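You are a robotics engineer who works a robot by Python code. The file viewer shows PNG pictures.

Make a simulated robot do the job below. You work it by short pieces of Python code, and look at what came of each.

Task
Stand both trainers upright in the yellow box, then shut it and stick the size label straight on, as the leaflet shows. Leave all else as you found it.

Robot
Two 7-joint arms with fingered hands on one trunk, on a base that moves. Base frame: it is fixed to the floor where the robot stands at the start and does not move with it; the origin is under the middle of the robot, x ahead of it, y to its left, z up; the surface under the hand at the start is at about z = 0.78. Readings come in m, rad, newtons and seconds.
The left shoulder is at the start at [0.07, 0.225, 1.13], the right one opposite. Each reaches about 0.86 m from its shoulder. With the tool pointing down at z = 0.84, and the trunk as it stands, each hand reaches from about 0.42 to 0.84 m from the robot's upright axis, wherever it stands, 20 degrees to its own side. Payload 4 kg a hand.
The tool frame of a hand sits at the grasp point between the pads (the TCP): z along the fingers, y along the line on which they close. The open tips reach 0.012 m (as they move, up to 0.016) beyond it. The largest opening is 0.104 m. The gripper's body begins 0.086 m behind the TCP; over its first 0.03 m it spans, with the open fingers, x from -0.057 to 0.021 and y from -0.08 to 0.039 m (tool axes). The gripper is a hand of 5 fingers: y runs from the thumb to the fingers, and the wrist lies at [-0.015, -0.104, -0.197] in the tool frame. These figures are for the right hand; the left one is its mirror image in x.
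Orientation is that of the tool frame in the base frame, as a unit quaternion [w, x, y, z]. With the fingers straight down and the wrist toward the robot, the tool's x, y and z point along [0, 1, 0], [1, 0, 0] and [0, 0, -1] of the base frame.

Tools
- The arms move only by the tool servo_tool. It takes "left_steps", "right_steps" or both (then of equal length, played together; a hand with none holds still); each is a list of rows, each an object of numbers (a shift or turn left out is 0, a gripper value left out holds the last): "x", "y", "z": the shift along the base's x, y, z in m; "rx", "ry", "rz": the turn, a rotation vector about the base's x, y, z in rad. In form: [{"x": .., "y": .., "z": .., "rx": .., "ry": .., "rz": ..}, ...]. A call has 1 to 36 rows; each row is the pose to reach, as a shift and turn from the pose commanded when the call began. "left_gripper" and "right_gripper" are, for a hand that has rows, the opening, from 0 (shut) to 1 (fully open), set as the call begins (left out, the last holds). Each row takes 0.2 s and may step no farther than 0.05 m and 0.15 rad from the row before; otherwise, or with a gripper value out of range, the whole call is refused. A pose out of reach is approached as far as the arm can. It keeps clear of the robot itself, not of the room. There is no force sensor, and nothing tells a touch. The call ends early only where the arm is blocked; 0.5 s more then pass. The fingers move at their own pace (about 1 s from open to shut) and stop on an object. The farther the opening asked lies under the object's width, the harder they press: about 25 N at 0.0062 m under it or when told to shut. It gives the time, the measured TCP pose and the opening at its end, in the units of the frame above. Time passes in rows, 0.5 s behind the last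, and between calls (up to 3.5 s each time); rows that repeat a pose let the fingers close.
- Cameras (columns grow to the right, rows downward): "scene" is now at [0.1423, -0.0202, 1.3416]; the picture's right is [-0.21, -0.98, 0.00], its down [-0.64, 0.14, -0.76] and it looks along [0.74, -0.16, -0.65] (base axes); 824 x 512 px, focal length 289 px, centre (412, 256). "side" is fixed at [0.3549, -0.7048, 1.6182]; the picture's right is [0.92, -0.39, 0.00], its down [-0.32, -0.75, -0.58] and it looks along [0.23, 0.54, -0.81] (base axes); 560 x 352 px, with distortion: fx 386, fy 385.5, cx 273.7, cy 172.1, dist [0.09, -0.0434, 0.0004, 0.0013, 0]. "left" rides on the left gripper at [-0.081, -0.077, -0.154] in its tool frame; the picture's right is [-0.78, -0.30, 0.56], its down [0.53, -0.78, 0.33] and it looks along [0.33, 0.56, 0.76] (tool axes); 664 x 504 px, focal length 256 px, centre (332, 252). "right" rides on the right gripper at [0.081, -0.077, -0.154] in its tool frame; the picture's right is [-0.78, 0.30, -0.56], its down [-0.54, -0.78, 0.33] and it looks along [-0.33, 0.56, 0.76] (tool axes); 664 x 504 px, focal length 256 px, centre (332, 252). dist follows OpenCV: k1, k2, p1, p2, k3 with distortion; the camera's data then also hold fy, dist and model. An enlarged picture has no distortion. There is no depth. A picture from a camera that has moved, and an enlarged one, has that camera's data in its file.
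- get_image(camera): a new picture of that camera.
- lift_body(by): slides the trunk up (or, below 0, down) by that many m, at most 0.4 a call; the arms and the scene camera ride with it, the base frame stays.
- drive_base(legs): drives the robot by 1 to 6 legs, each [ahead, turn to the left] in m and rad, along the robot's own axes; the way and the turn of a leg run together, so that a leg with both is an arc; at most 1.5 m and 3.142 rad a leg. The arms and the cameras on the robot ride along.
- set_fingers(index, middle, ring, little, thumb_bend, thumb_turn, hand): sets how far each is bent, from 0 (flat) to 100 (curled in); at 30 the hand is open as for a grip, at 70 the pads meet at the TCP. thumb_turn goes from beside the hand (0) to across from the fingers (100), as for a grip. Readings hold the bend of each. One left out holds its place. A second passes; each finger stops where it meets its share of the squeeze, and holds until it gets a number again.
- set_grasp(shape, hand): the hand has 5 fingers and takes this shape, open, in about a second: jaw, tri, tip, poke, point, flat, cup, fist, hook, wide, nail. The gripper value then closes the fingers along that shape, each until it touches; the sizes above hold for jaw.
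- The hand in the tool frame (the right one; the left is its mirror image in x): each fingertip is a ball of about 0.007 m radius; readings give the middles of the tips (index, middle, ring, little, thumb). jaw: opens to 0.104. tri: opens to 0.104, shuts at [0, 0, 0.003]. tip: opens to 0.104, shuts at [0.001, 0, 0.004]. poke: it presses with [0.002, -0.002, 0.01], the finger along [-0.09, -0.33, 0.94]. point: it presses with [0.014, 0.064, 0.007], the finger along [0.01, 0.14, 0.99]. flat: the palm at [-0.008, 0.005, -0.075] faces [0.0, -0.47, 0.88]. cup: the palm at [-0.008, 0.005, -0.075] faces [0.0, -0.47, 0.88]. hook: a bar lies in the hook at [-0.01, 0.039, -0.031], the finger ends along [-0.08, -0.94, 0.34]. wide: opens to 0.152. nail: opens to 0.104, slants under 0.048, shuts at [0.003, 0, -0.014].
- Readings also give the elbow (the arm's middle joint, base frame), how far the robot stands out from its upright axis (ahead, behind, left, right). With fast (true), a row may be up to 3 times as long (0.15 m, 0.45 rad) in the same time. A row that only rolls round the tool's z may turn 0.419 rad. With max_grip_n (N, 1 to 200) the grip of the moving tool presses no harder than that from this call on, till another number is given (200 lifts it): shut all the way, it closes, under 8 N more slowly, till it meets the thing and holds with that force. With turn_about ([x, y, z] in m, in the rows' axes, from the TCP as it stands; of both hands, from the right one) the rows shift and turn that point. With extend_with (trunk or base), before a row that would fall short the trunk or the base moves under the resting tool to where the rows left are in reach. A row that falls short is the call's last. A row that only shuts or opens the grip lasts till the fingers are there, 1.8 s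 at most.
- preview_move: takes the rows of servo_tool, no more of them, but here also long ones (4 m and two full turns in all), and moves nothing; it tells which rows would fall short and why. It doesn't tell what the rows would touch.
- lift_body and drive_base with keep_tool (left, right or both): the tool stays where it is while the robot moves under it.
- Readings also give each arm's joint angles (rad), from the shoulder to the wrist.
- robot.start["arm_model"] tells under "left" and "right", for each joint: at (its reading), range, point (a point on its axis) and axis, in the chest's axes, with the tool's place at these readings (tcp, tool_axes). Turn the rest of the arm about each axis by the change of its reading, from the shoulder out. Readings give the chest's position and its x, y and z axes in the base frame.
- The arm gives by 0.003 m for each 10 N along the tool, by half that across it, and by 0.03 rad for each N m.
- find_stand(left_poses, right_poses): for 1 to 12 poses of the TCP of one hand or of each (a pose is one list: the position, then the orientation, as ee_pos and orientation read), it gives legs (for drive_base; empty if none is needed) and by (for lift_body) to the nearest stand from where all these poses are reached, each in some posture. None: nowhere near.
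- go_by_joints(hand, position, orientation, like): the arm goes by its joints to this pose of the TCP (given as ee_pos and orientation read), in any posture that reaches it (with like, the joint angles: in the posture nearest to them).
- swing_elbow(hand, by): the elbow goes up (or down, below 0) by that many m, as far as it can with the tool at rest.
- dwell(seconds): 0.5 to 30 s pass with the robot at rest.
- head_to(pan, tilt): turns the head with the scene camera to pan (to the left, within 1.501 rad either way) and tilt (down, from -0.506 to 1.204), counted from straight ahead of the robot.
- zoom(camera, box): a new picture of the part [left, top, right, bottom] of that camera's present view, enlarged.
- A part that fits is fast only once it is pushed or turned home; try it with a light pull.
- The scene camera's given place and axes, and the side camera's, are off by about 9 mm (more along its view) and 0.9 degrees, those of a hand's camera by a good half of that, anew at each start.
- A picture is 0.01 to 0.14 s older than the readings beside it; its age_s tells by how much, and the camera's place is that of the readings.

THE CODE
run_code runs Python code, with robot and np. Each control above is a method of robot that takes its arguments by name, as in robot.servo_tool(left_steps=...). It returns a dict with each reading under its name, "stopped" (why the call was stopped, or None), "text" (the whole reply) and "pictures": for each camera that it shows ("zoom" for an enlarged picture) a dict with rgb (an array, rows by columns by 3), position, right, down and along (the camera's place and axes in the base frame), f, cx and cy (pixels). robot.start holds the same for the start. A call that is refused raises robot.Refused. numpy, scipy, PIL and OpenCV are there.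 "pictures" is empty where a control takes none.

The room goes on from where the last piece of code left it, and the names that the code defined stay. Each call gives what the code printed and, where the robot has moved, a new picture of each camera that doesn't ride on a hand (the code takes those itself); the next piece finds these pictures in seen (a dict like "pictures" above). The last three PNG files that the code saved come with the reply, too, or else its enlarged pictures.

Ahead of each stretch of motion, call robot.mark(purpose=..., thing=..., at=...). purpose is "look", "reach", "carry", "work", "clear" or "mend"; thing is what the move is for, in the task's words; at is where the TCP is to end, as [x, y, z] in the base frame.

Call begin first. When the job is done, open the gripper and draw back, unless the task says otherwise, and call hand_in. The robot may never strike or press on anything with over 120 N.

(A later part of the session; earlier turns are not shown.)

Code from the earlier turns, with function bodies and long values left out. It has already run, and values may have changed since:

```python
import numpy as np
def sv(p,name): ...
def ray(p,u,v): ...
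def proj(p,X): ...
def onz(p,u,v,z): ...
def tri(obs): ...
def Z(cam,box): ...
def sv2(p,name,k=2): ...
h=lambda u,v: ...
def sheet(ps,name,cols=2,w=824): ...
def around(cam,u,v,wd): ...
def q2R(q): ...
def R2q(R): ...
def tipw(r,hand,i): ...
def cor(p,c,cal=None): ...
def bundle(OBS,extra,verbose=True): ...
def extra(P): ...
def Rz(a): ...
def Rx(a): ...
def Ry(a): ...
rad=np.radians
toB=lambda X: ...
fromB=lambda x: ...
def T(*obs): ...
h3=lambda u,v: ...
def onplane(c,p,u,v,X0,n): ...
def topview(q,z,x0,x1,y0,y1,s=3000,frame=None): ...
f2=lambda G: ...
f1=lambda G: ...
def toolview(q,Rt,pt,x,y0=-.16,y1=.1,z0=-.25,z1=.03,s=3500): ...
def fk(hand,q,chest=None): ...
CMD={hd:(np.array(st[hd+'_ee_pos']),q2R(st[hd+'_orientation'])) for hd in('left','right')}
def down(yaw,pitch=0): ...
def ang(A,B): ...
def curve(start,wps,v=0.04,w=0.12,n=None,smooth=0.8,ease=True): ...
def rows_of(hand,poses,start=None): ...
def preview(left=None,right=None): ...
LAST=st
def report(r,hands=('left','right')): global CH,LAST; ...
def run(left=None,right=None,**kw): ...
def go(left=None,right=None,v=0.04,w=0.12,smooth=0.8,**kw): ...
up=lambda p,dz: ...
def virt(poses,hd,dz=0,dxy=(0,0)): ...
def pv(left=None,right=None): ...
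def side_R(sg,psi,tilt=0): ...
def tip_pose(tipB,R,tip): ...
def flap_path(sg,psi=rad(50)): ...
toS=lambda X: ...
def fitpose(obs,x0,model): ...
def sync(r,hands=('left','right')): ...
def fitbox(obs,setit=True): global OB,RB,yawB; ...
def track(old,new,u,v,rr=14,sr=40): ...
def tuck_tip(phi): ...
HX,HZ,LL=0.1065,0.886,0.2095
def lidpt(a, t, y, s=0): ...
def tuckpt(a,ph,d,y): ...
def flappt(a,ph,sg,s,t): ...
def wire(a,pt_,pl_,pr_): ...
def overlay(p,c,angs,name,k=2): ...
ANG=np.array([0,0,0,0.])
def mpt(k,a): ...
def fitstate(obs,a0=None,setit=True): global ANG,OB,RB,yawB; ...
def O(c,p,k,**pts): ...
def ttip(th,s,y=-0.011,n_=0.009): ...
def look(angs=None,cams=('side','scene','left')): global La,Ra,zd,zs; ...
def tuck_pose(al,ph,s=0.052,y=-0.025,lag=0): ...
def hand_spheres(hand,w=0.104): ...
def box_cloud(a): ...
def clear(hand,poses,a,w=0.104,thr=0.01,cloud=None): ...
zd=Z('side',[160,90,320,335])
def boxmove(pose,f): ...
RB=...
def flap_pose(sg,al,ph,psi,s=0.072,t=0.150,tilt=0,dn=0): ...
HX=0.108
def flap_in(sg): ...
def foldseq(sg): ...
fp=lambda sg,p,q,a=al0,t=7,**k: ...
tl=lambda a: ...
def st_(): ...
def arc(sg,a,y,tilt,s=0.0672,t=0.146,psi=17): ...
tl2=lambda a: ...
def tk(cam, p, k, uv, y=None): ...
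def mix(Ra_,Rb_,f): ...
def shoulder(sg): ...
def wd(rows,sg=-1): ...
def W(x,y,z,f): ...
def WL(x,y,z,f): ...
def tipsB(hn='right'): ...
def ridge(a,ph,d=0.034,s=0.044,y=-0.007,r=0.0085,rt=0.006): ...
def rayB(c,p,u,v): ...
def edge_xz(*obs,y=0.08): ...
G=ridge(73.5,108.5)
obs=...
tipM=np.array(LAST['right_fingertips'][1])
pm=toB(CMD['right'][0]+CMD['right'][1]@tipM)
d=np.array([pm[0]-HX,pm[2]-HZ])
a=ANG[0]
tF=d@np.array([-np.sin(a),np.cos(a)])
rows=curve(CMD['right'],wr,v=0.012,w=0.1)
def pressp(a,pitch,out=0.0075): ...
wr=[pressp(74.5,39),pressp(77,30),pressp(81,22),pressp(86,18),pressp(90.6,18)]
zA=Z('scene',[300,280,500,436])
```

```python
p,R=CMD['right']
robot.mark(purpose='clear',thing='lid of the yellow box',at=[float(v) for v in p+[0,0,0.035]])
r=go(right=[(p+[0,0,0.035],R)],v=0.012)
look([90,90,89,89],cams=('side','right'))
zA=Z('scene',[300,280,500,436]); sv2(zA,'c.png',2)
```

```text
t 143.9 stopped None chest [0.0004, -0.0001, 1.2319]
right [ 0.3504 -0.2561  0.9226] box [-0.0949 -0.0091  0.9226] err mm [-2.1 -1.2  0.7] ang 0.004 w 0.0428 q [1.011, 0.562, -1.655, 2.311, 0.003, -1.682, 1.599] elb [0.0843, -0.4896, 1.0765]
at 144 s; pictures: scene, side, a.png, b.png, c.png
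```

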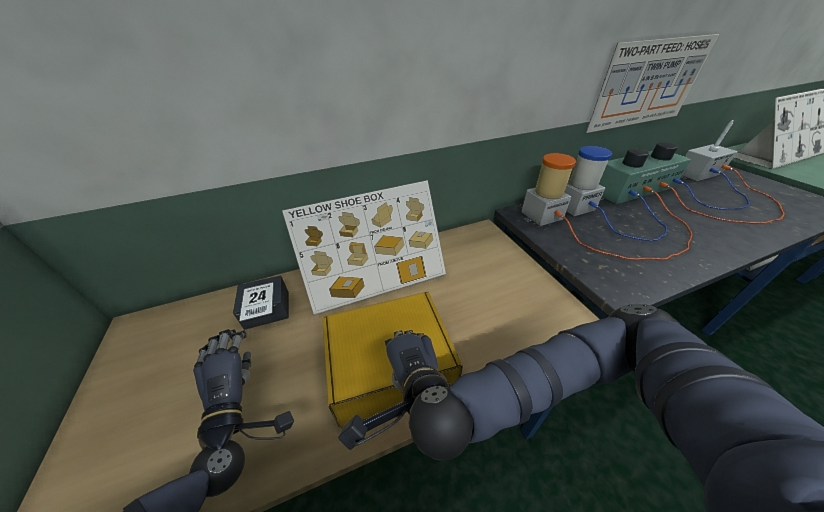

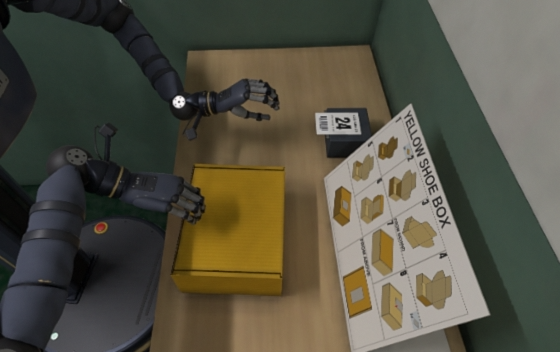

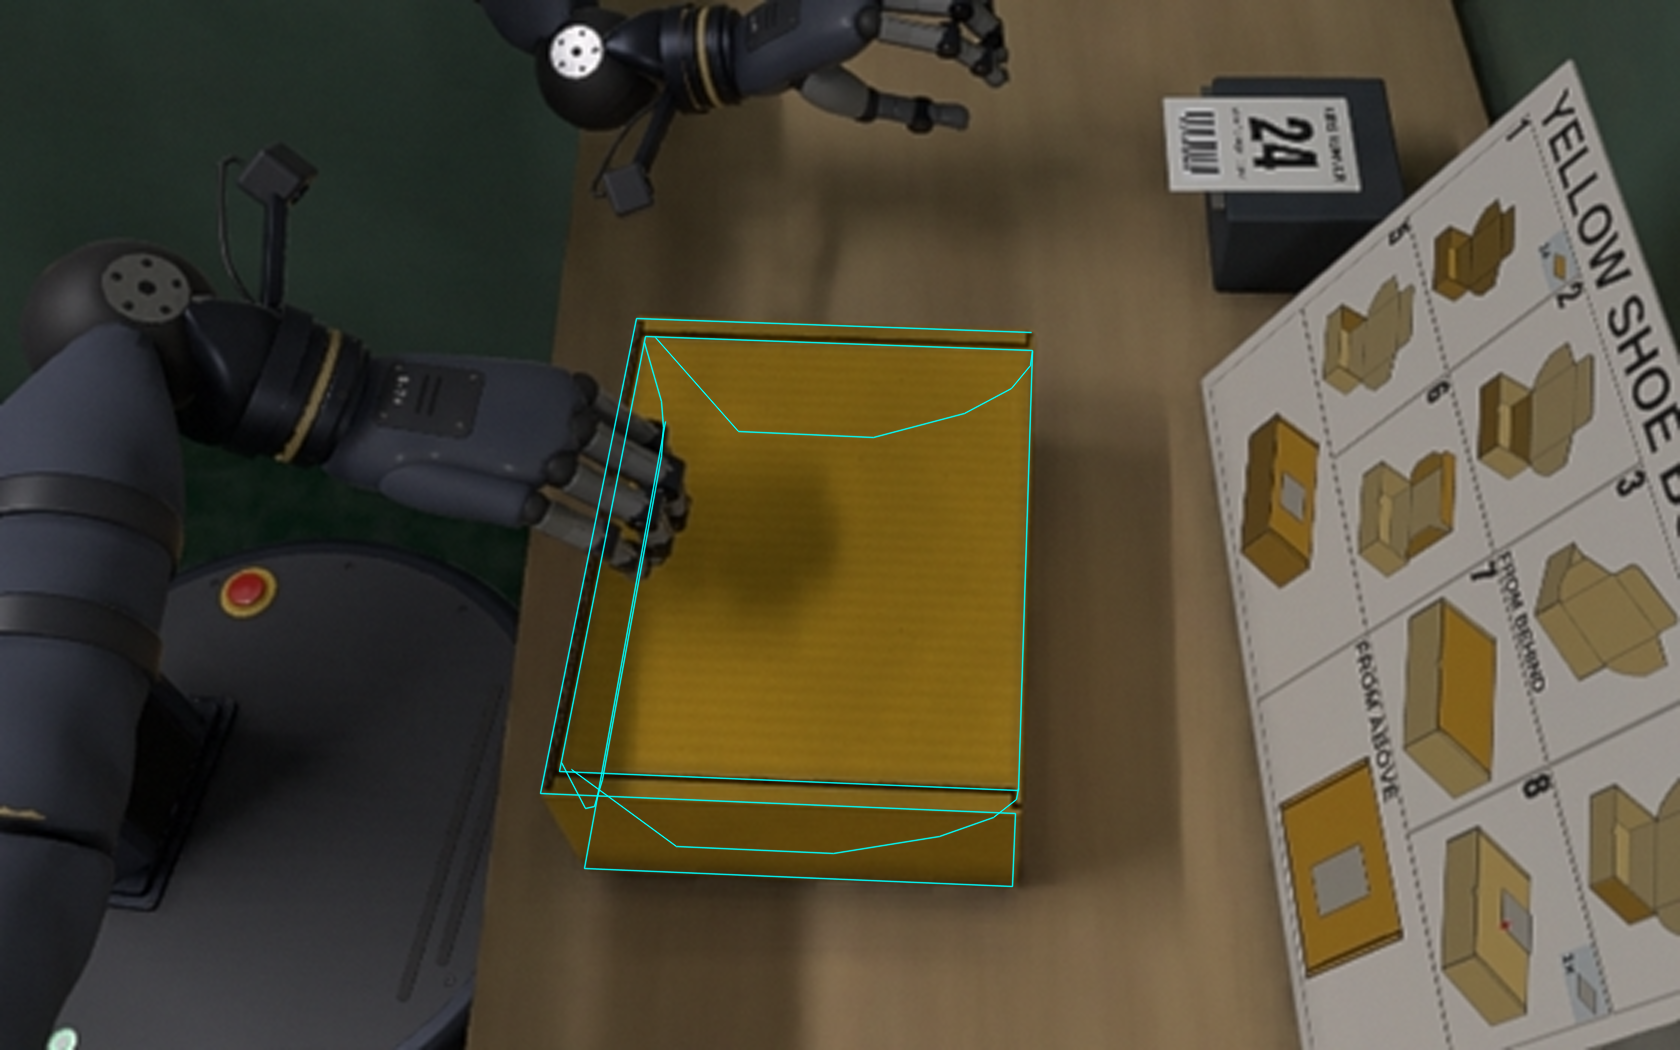

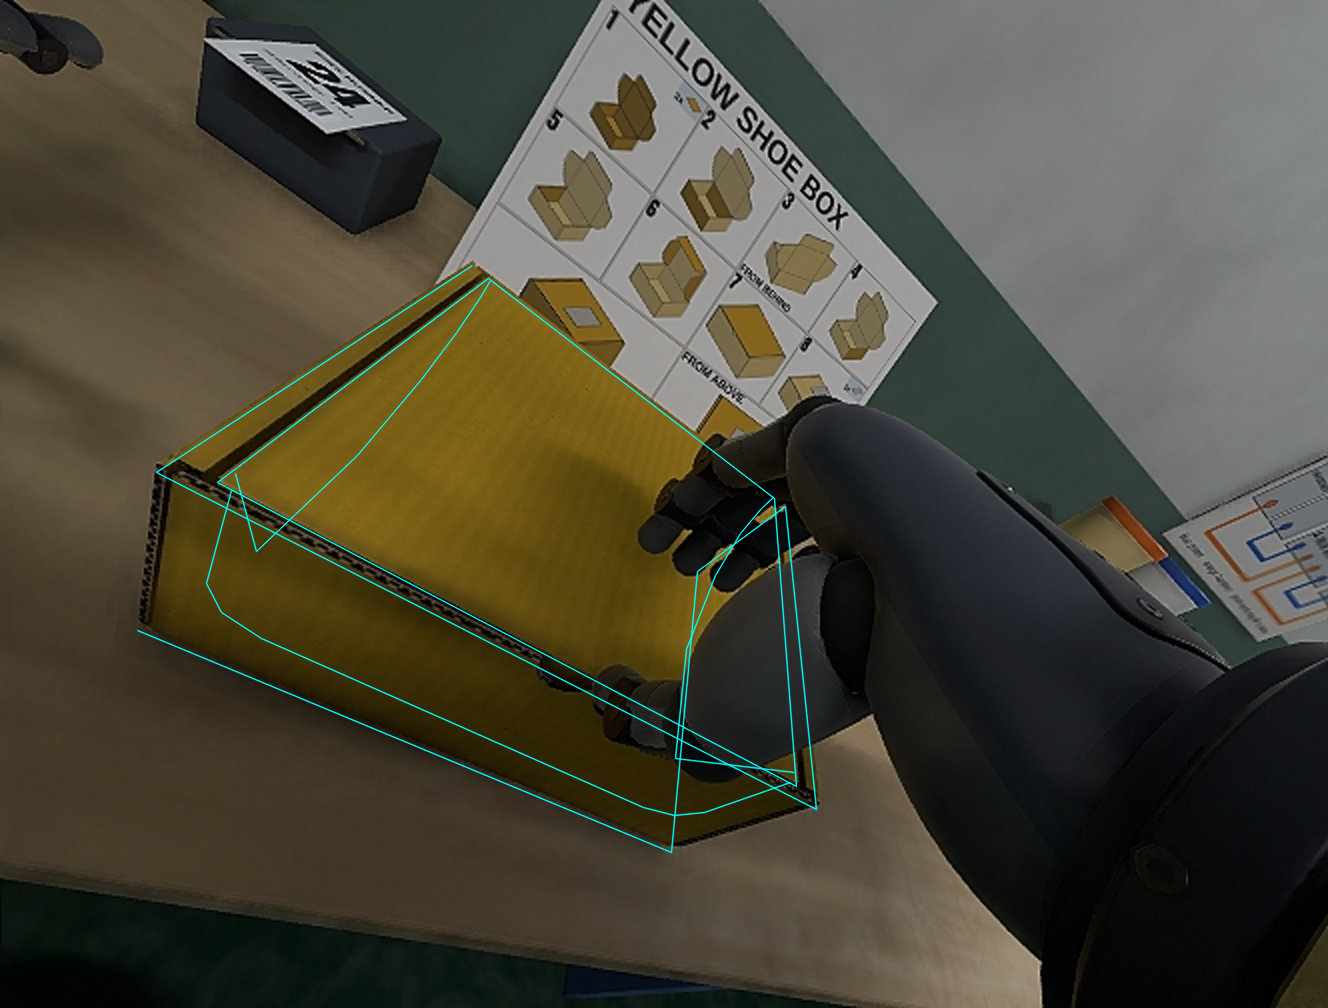

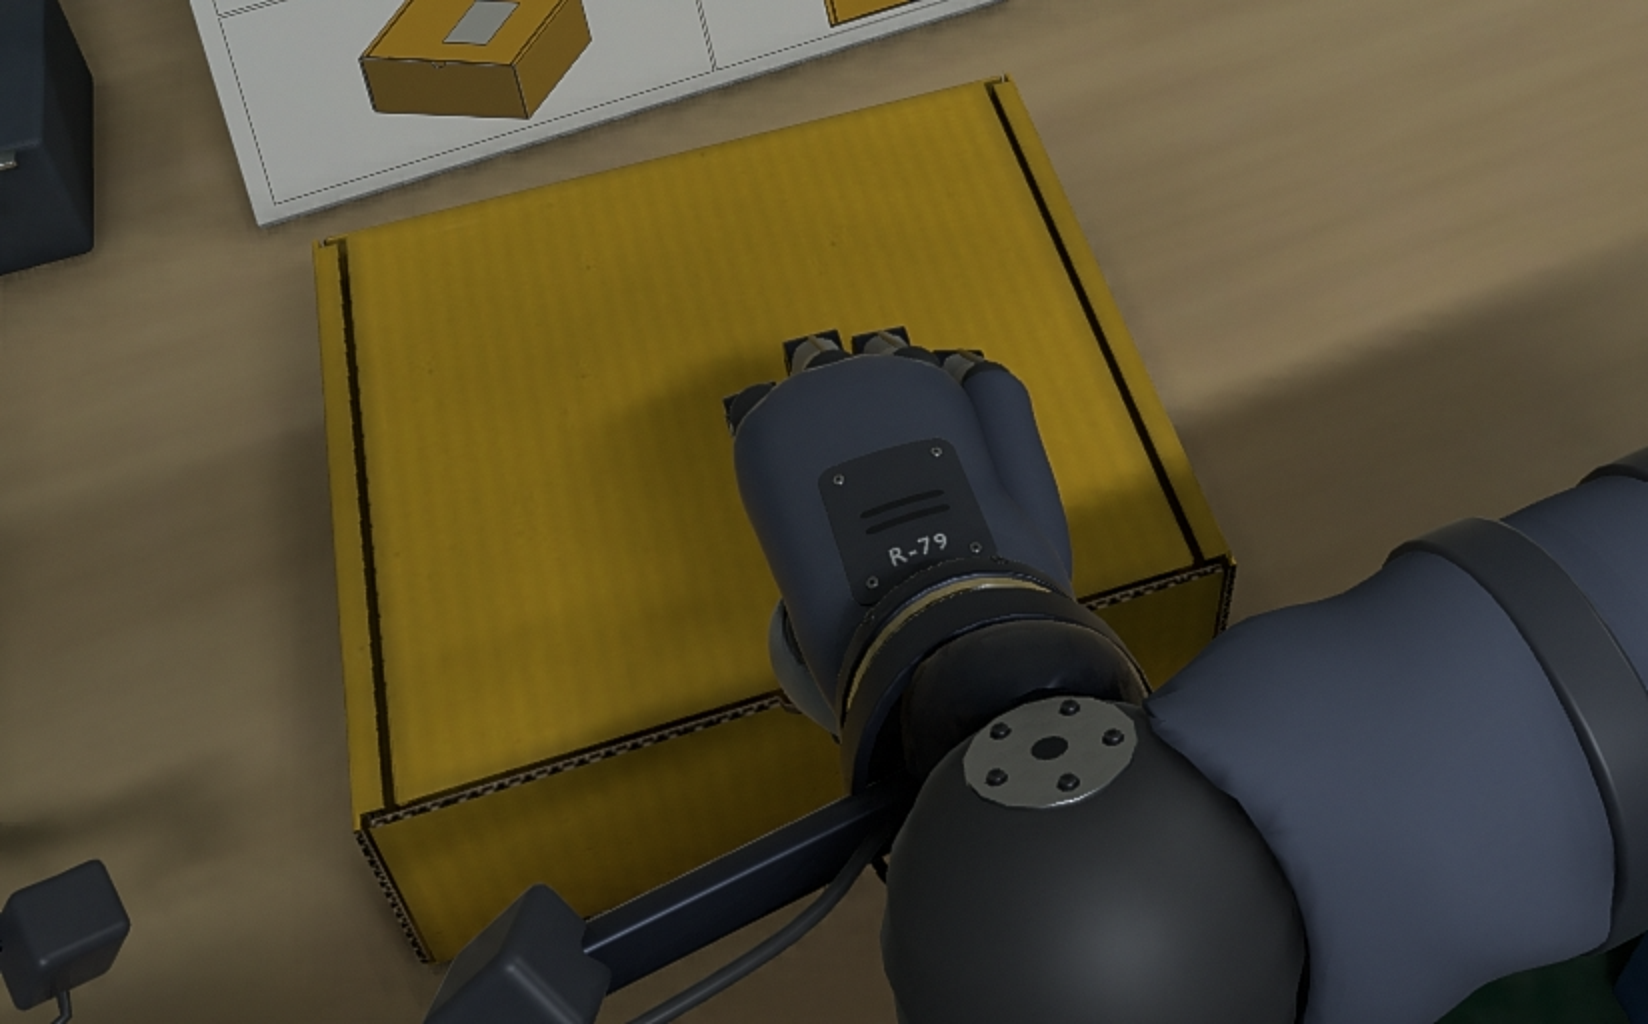

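```python
Lz=Z('left',[345,245,485,375]); Sz=Z('scene',[222,268,302,332]); Dz=Z('side',[305,98,385,162]); Rz_=Z('right',[90,0,230,120])
sv2(Lz,'a.png',2); sv2(Sz,'b.png',2); sv2(Dz,'c.png',3)
```

```text
at 144 s; pictures: a.png, b.png, c.png
```

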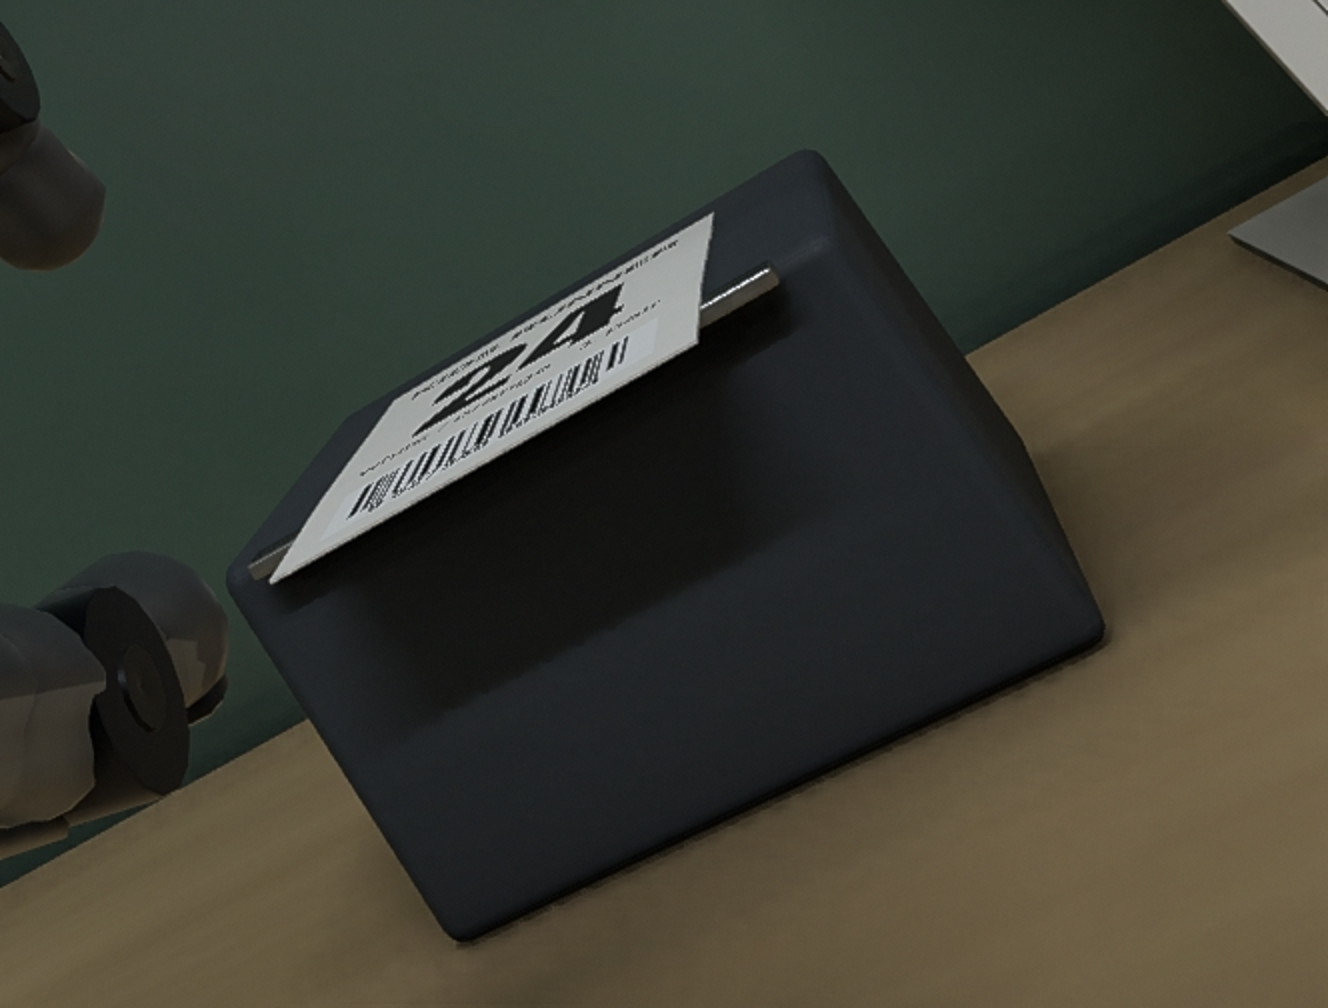

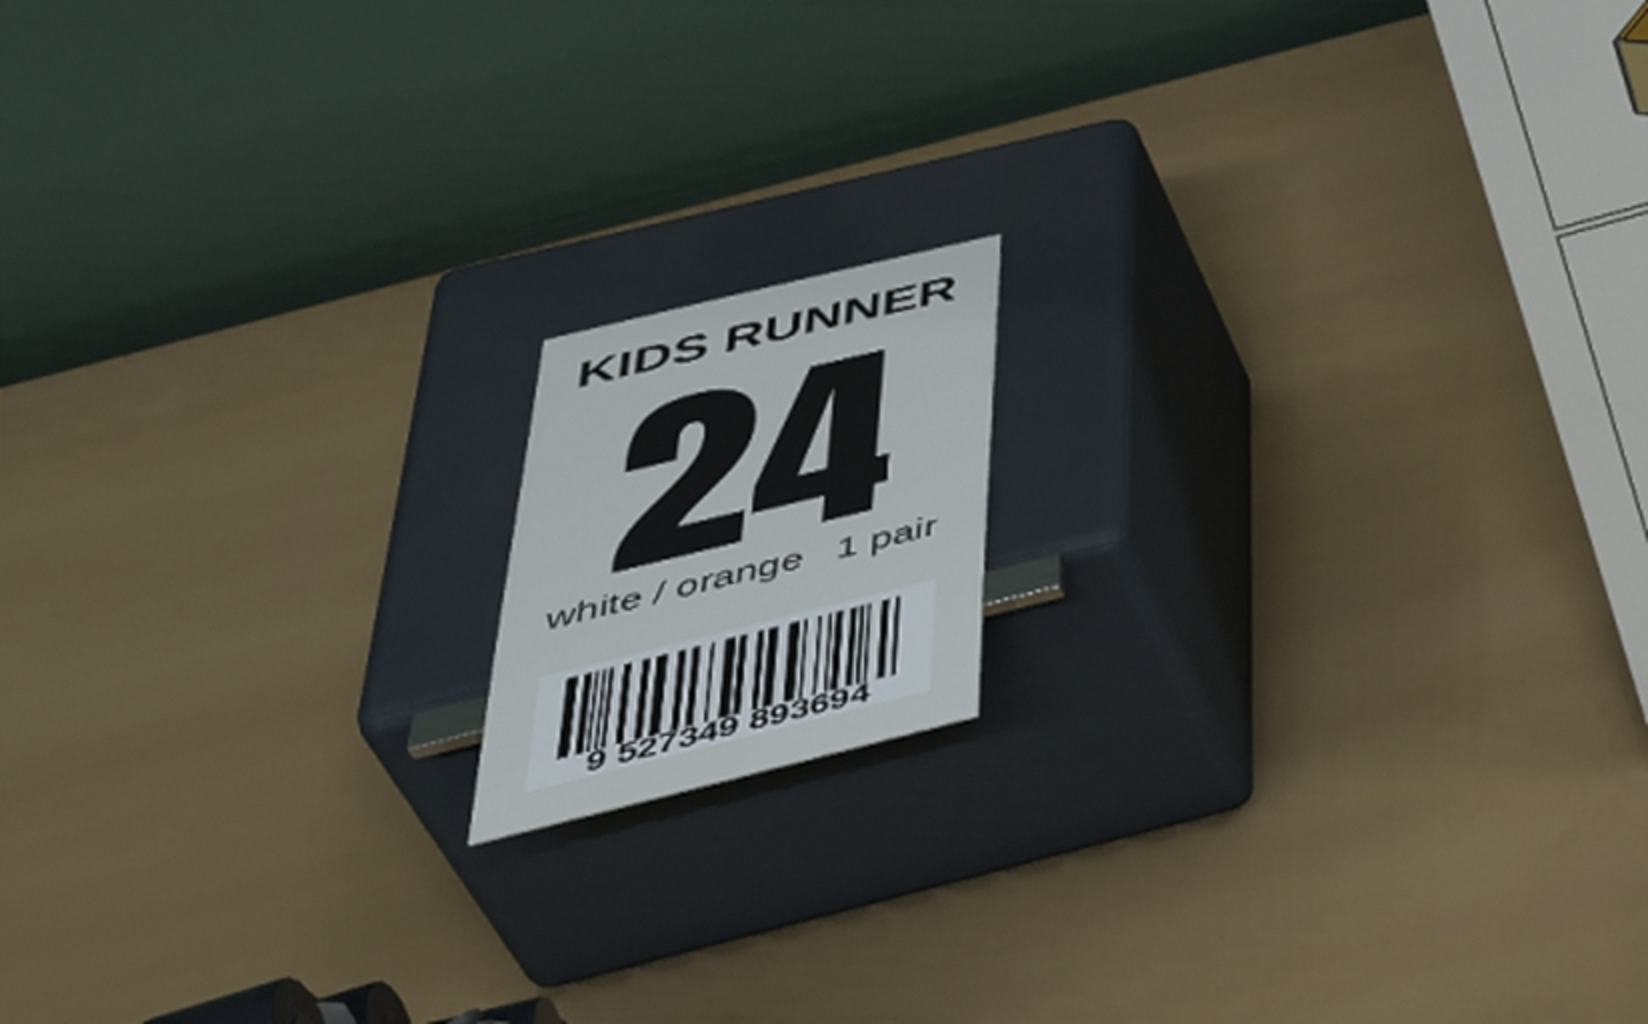

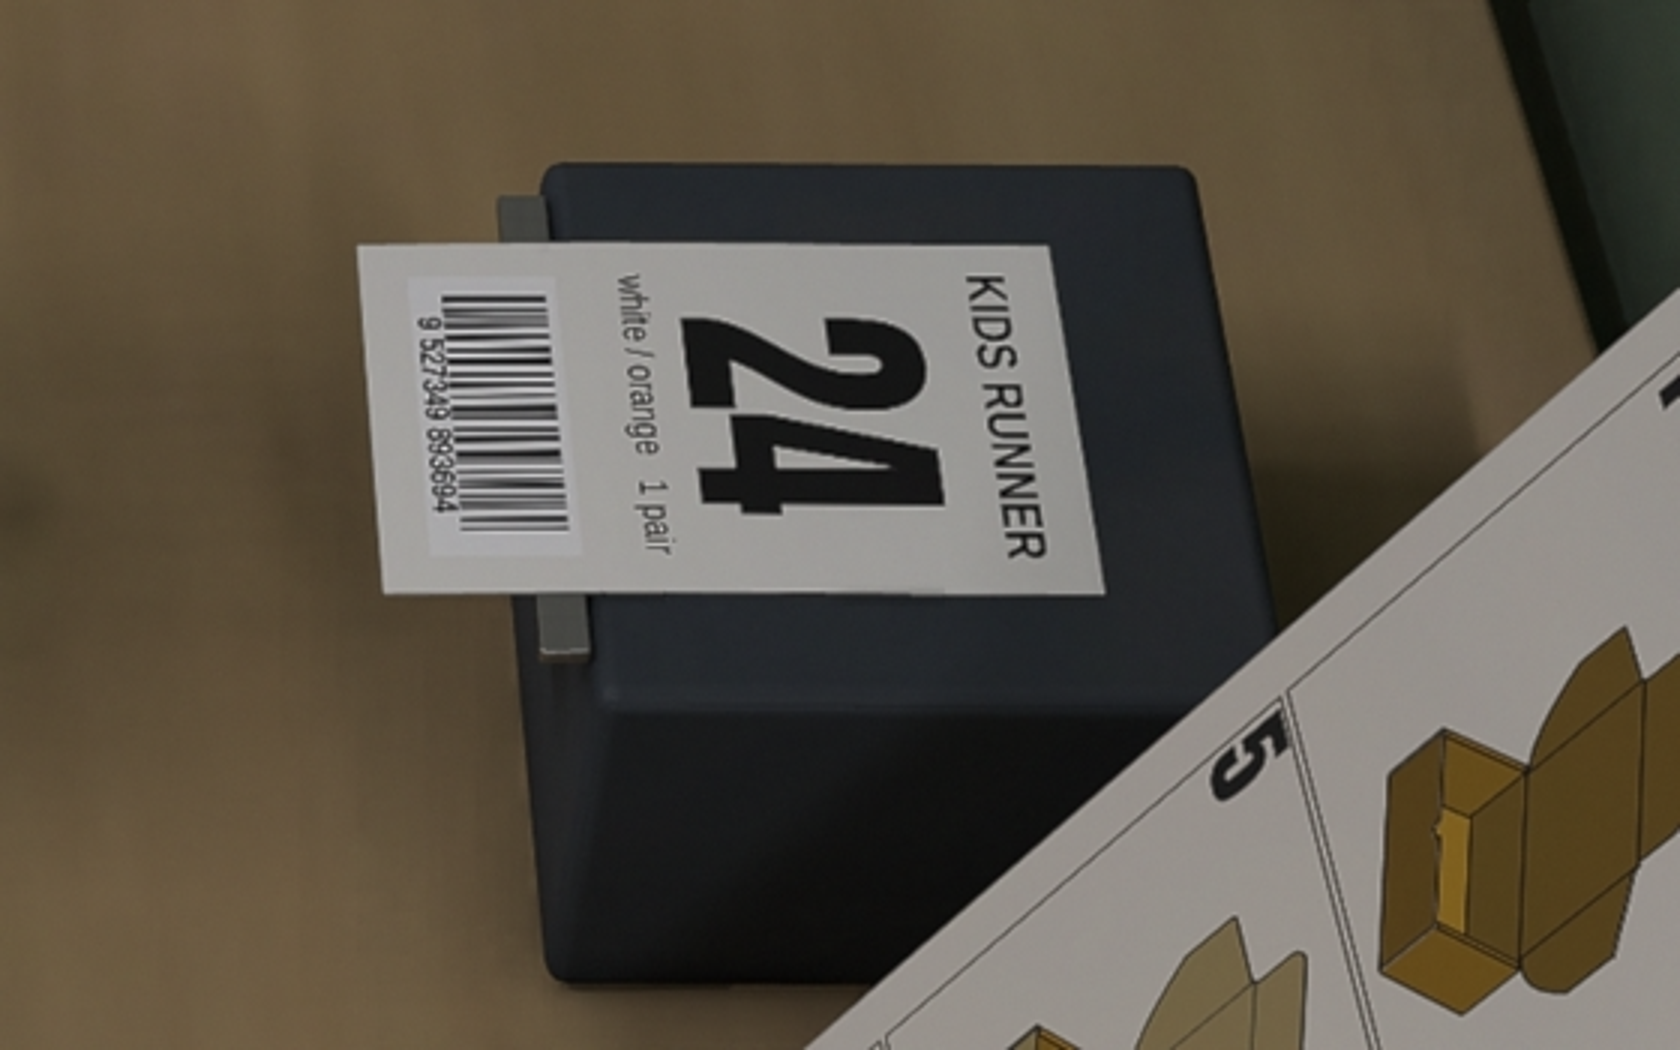

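```python
def T3(*o):
    X,res=T(*[(c,p,*( (np.array(uv)+0.5)/k-0.5)) for c,p,k,uv in o]); return X,res
Lc={}
for nm,l,s_,d_ in (('BL',(270,583),(468,846),(357,245)),('BR',(698,343),(979,716),(384,593)),('TR',(714,211),(1001,233),(1106,595)),('TL',(392,402),(544,339),(1049,246)),('barR',(770,266),(1061,585),(541,652))):
    X,res=T3(('left',Lz,2,l),('scene',Sz,2,s_),('side',Dz,3,d_)); Lc[nm]=X; print(nm,X,res)
ax=(Lc['TL']+Lc['TR']-Lc['BL']-Lc['BR'])/2; print(np.linalg.norm(ax),np.degrees(np.arctan2(ax[1],ax[0])),np.linalg.norm(Lc['BL']-Lc['BR']),np.linalg.norm(Lc['TL']-Lc['TR']))
LF=(Lc['BL']+Lc['BR'])/2; ux=ax/np.linalg.norm(ax); print(LF,(Lc['barR']-LF)@ux)
print(LAST['left_fingertips'])
```

```text
BL [ 0.7544 -0.0592  0.854 ] [1.4 0.5 1.6]
BR [ 0.7243 -0.1291  0.8541] [1.3 0.7 1.5]
TR [ 0.829  -0.1747  0.8555] [1.6 0.5 1.5]
TL [ 0.8597 -0.1044  0.8548] [1.5 0.8 1.7]
barR [ 0.7414 -0.1499  0.8548] [1.2 0.7 1.3]
0.11439530427492181 -23.369305921718826 0.07610838897499006 0.07662445035369163
[ 0.7393 -0.0942  0.8541] 0.02403897719614731
[[-0.0056, 0.0218, 0.0042], [0.0116, 0.0217, 0.0042], [0.0279, 0.0227, 0.0002], [0.0413, 0.0242, -0.0121], [0.0002, -0.0231, 0.0032]]
at 144 s; pictures: none, as the robot has not moved
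```

```python
ux=np.array([np.cos(rad(-23.4)),np.sin(rad(-23.4)),0]); 
PIN=np.array([0.0015,-0.0005,0.0035])   # pinch centre in the left tool frame
RLp=down(rad(-23.4),rad(64))
pinch=LF+0.0115*ux; pinch[2]=0.8548
GL=(pinch-RLp@PIN,RLp)
wl=[(GL[0]-0.05*ux+[0,0,0.006],RLp),(GL[0]-0.02*ux,RLp),GL]
print(toB(CMD['left'][0]),toB(GL[0]), 'wrist z',(GL[0]+RLp@np.array([0.015,-0.104,-0.197]))[2])
carry=[(GL[0]-0.05*ux+[0,0,0.02],RLp),(fromB([0.04,0.25,0.97]),RLp),(fromB([-0.03,0.08,0.975]),RB@down(0,rad(62))),(fromB([-0.045,-0.02,0.95]),RB@down(0,rad(62))),(fromB([-0.045,-0.02,0.912]),RB@down(0,rad(62)))]
RW=RB@down(rad(75),rad(10))
wr=[(fromB([-0.05,-0.08,0.95]),RB@down(rad(25),rad(15))),(fromB([0.02,-0.17,0.955]),RW)]
print(pv(wl+carry,None)['text'][:300])
print(pv(None,wr+[(fromB([0.035,-0.02,0.93]),RW),(fromB([0.035,-0.02,0.895]),RW),(fromB([-0.045,-0.02,0.895]),RW)])['text'][:300])
print(wd(curve(CMD['right'],wr)))
```

```text
[0.0694 0.2979 0.9   ] [0.1963 0.3021 0.8568] wrist z 0.8496682311392463
    every row is in reach
every row is in reach
left fingertips at the last pose, as now bent (base frame): [[0.4, -0.299, 0.929], [0.408, -0.283, 0.929], [0.412, -0.267, 0.932], [0.409, -0.25, 0.939], [0.382, -0.284, 0.889]]
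    every row is in reach
every row is in reach
right fingertips at the last pose, as now bent (base frame): [[0.404, -0.262, 0.896], [0.418, -0.273, 0.896], [0.43, -0.283, 0.9], [0.441, -0.293, 0.913], [0.372, -0.309, 0.887]]
[0.294, 0.289, 0.291, 0.301, 0.317, 0.337, 0.36, 0.386, 0.412, 0.44, 0.468, 0.494, 0.5]
at 144 s; pictures: scene, side
```

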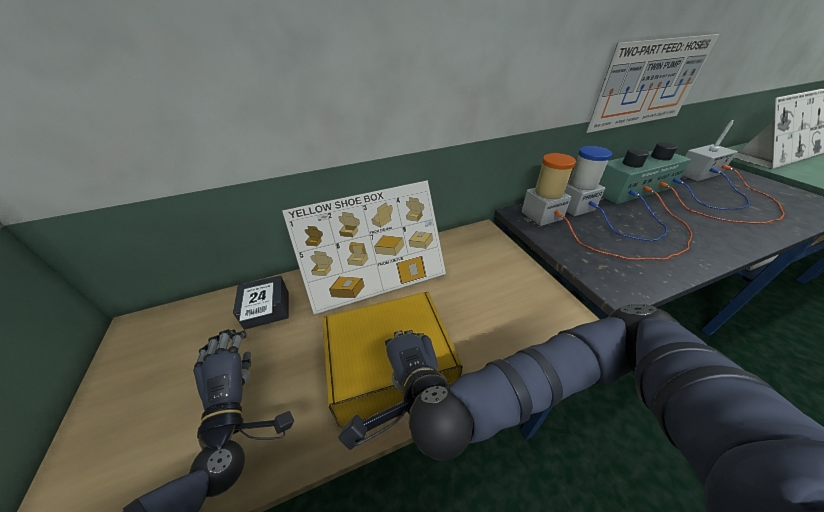

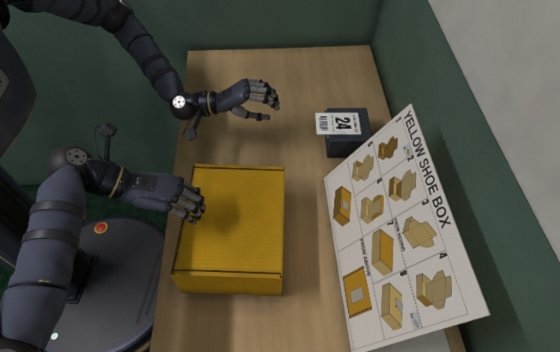

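```python
robot.mark(purpose='reach',thing='size label',at=[float(v) for v in GL[0]])
r=go(left=wl,right=wr,v=0.03,w=0.12,left_gripper=0.24,right_gripper=0.05)
Lz=Z('left',[270,230,430,370]); Sz=Z('scene',[212,268,312,348]); Dz=Z('side',[285,88,385,168])
sv2(Lz,'a.png',2); sv2(Sz,'b.png',2); sv2(Dz,'c.png',3)
print(LAST['left_fingertips'],[tipw(LAST,'left',i) for i in (0,1,4)])
```

```text
t 147.0 stopped None chest [-0.0006, -0.0001, 1.2325]
left [ 0.7477 -0.1004  0.8549] box [0.1979 0.3013 0.8549] err mm [ 1.1 -1.5 -1.9] ang 0.004 w 0.0254 q [0.522, 0.564, -0.993, 1.134, -1.503, -0.834, 2.405] elb [0.3854, 0.2256, 0.987]
right [ 0.3852 -0.4507  0.9557] box [ 0.0197 -0.1703  0.9557] err mm [-0.4 -0.1  0.7] ang 0.005 w 0.0064 q [1.449, 0.937, -1.7, 1.473, 2.304, -0.887, -1.213] elb [0.0067, -0.5561, 1.2038]
[[-0.0055, 0.0186, 0.0043], [0.0103, 0.0194, 0.004], [0.0283, 0.0203, 0.0003], [0.0428, 0.0223, -0.0119], [0.0004, -0.0199, 0.0029]] [array([ 0.7566, -0.1103,  0.8697]), array([ 0.7629, -0.0958,  0.8706]), array([ 0.7422, -0.0976,  0.8358])]
at 147 s; pictures: scene, side, a.png, b.png, c.png
```

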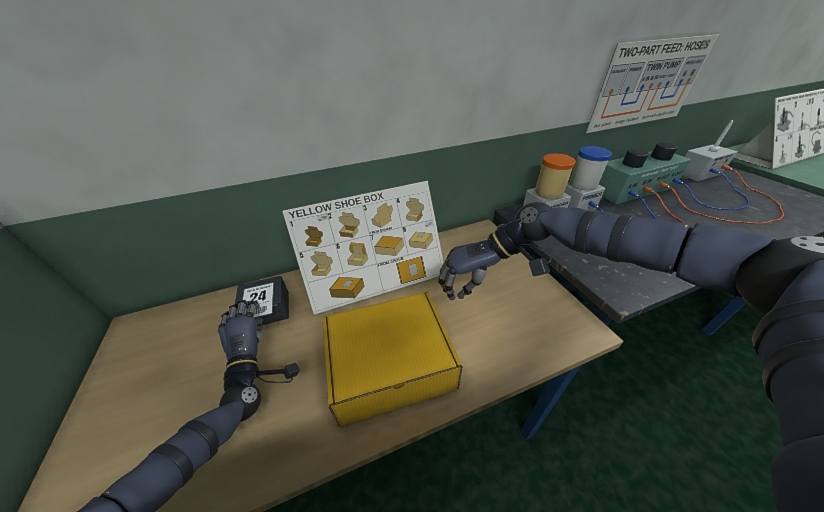

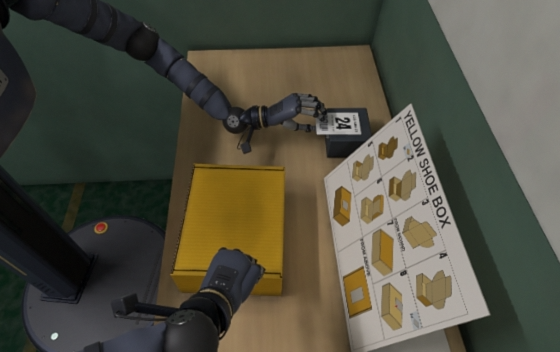

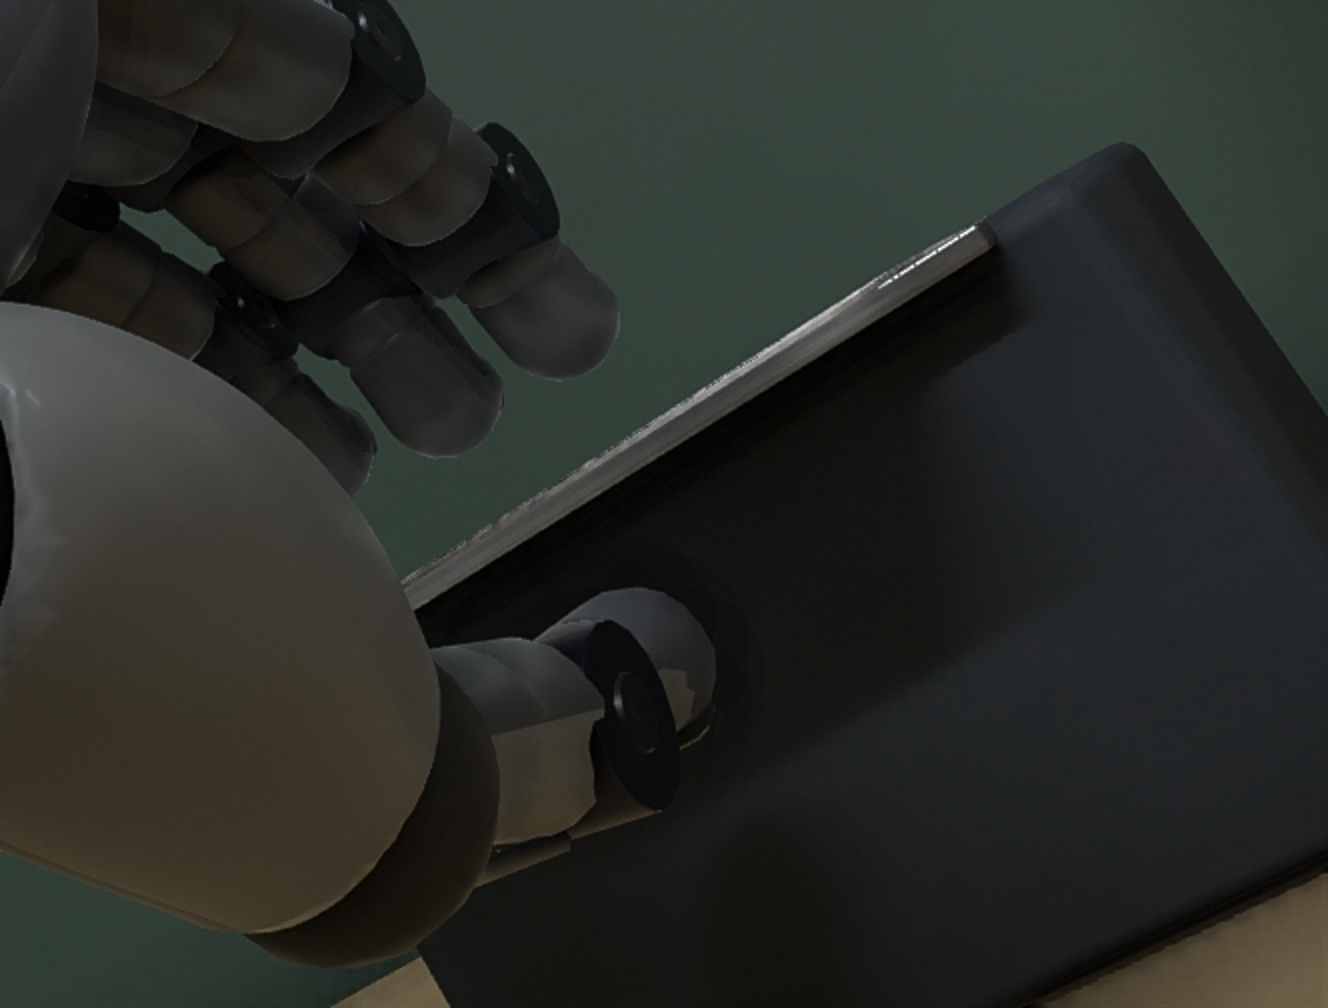

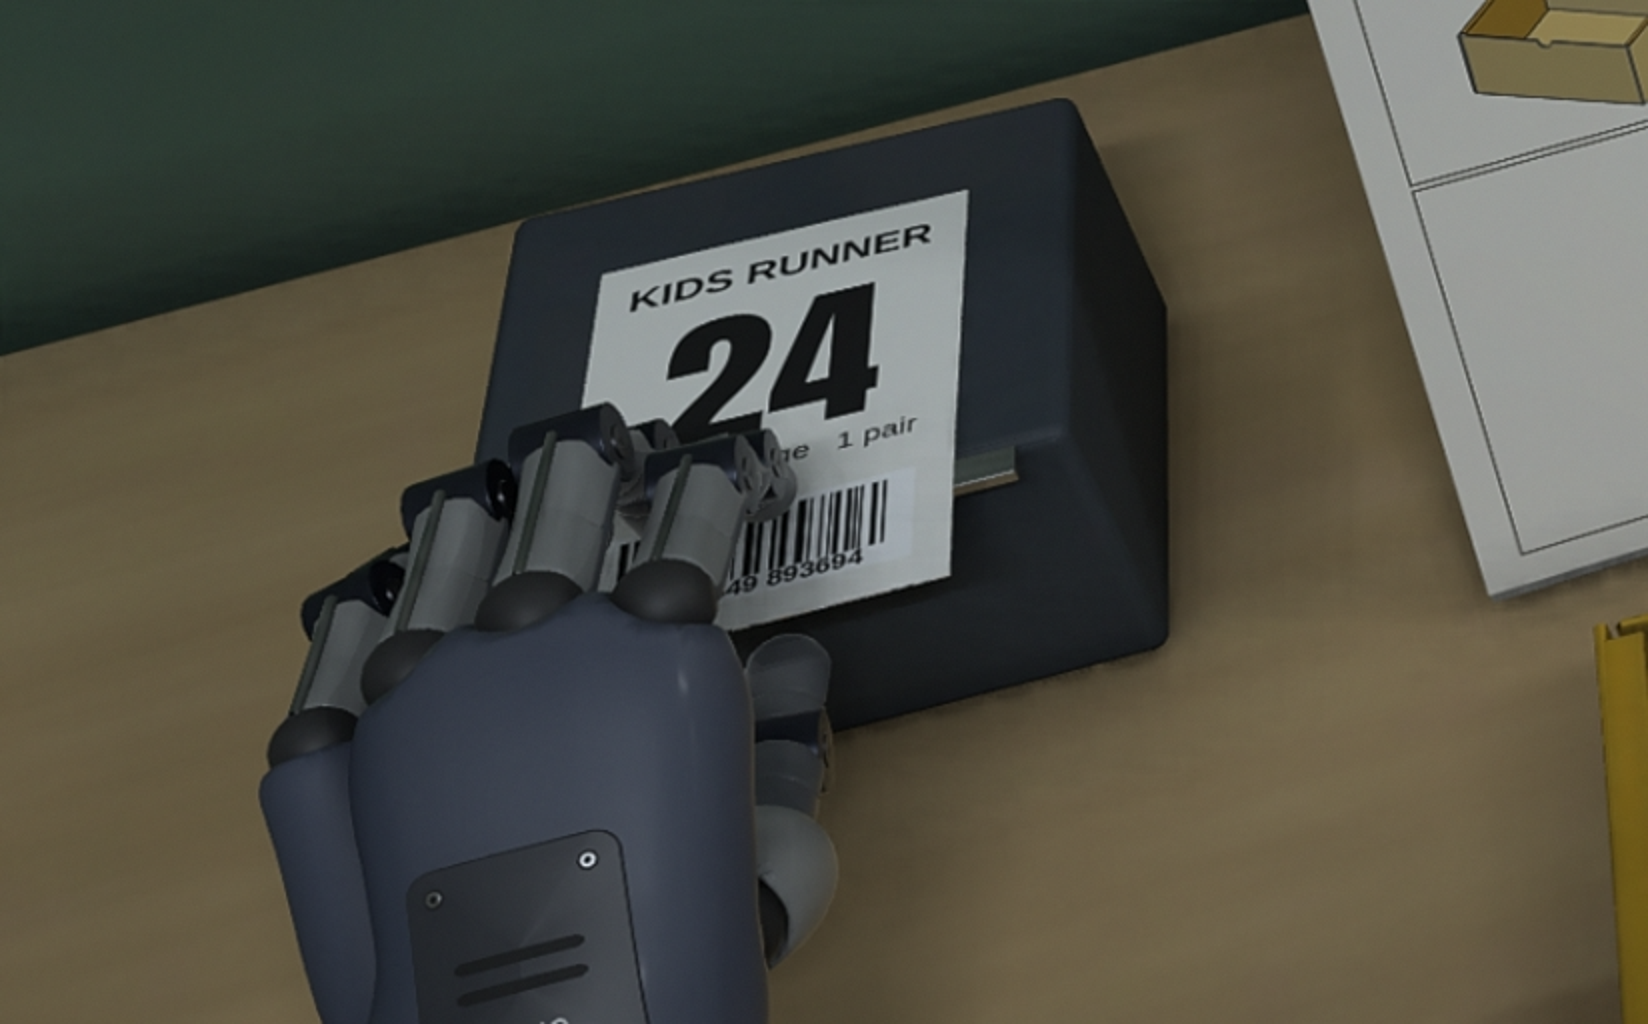

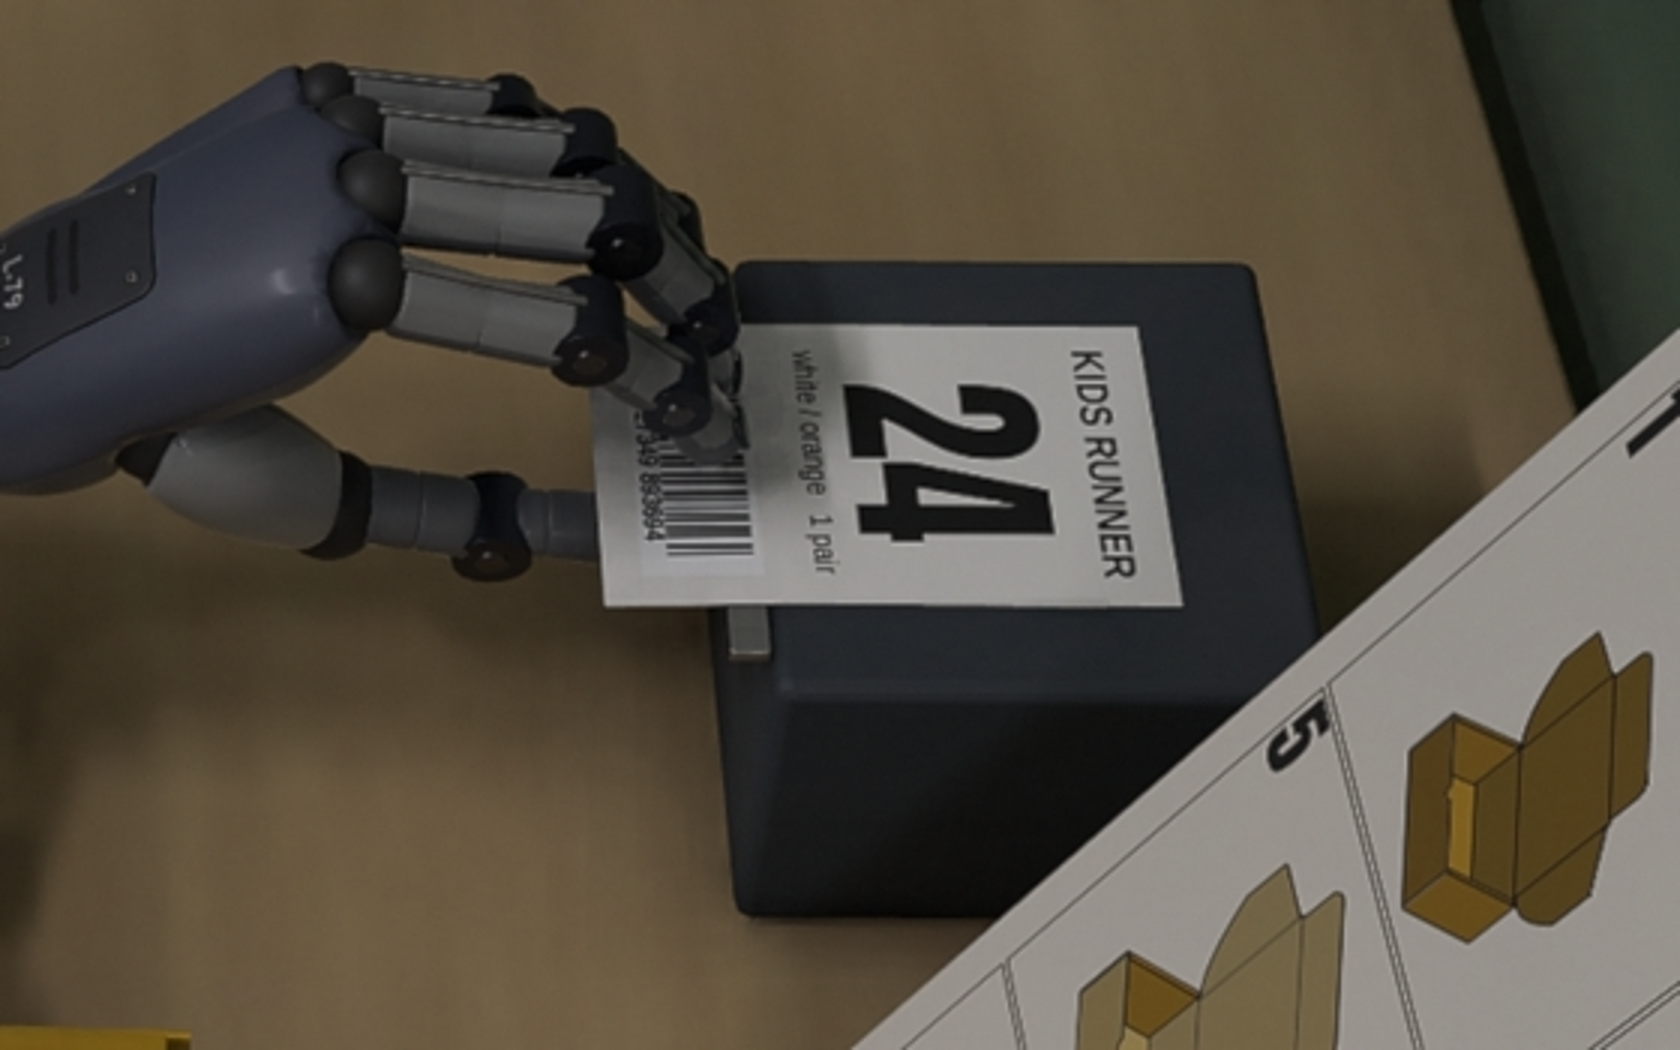

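```python
p,R=CMD['left']; p2=p+[0,0,0.0018]
robot.mark(purpose='reach',thing='size label',at=[float(v) for v in p2])
r=run(left=[(p2,R)]*3,left_gripper=0.0,max_grip_n=12)
Lz=Z('left',[270,230,430,370]); Dz=Z('side',[285,88,385,168])
sv2(Lz,'a.png',2); sv2(Dz,'c.png',3)
print(LAST['left_fingertips'],LAST['left_bend'],[tipw(LAST,'left',i) for i in (0,1,4)])
```

```text
t 148.0 stopped None chest [-0.0005, -0.0003, 1.2325]
left [ 0.746  -0.0984  0.8569] box [0.1955 0.3024 0.8569] err mm [-0.6  0.5 -1.7] ang 0.004 w 0.0042 q [0.518, 0.569, -0.99, 1.15, -1.496, -0.833, 2.395] elb [0.385, 0.2291, 0.9919]
[[-0.0063, 0.0071, 0.0053], [0.0115, 0.0069, 0.0035], [0.0277, 0.0064, 0.0006], [0.0424, 0.0088, -0.0118], [-0.0007, -0.0121, 0.0025]] [69.0, 70.0, 70.0, 70.0, 66.0, 100.0] [array([ 0.7507, -0.1073,  0.8609]), array([ 0.7563, -0.0903,  0.8616]), array([ 0.7429, -0.0978,  0.8449])]
at 148 s; pictures: scene, side, a.png, c.png
```

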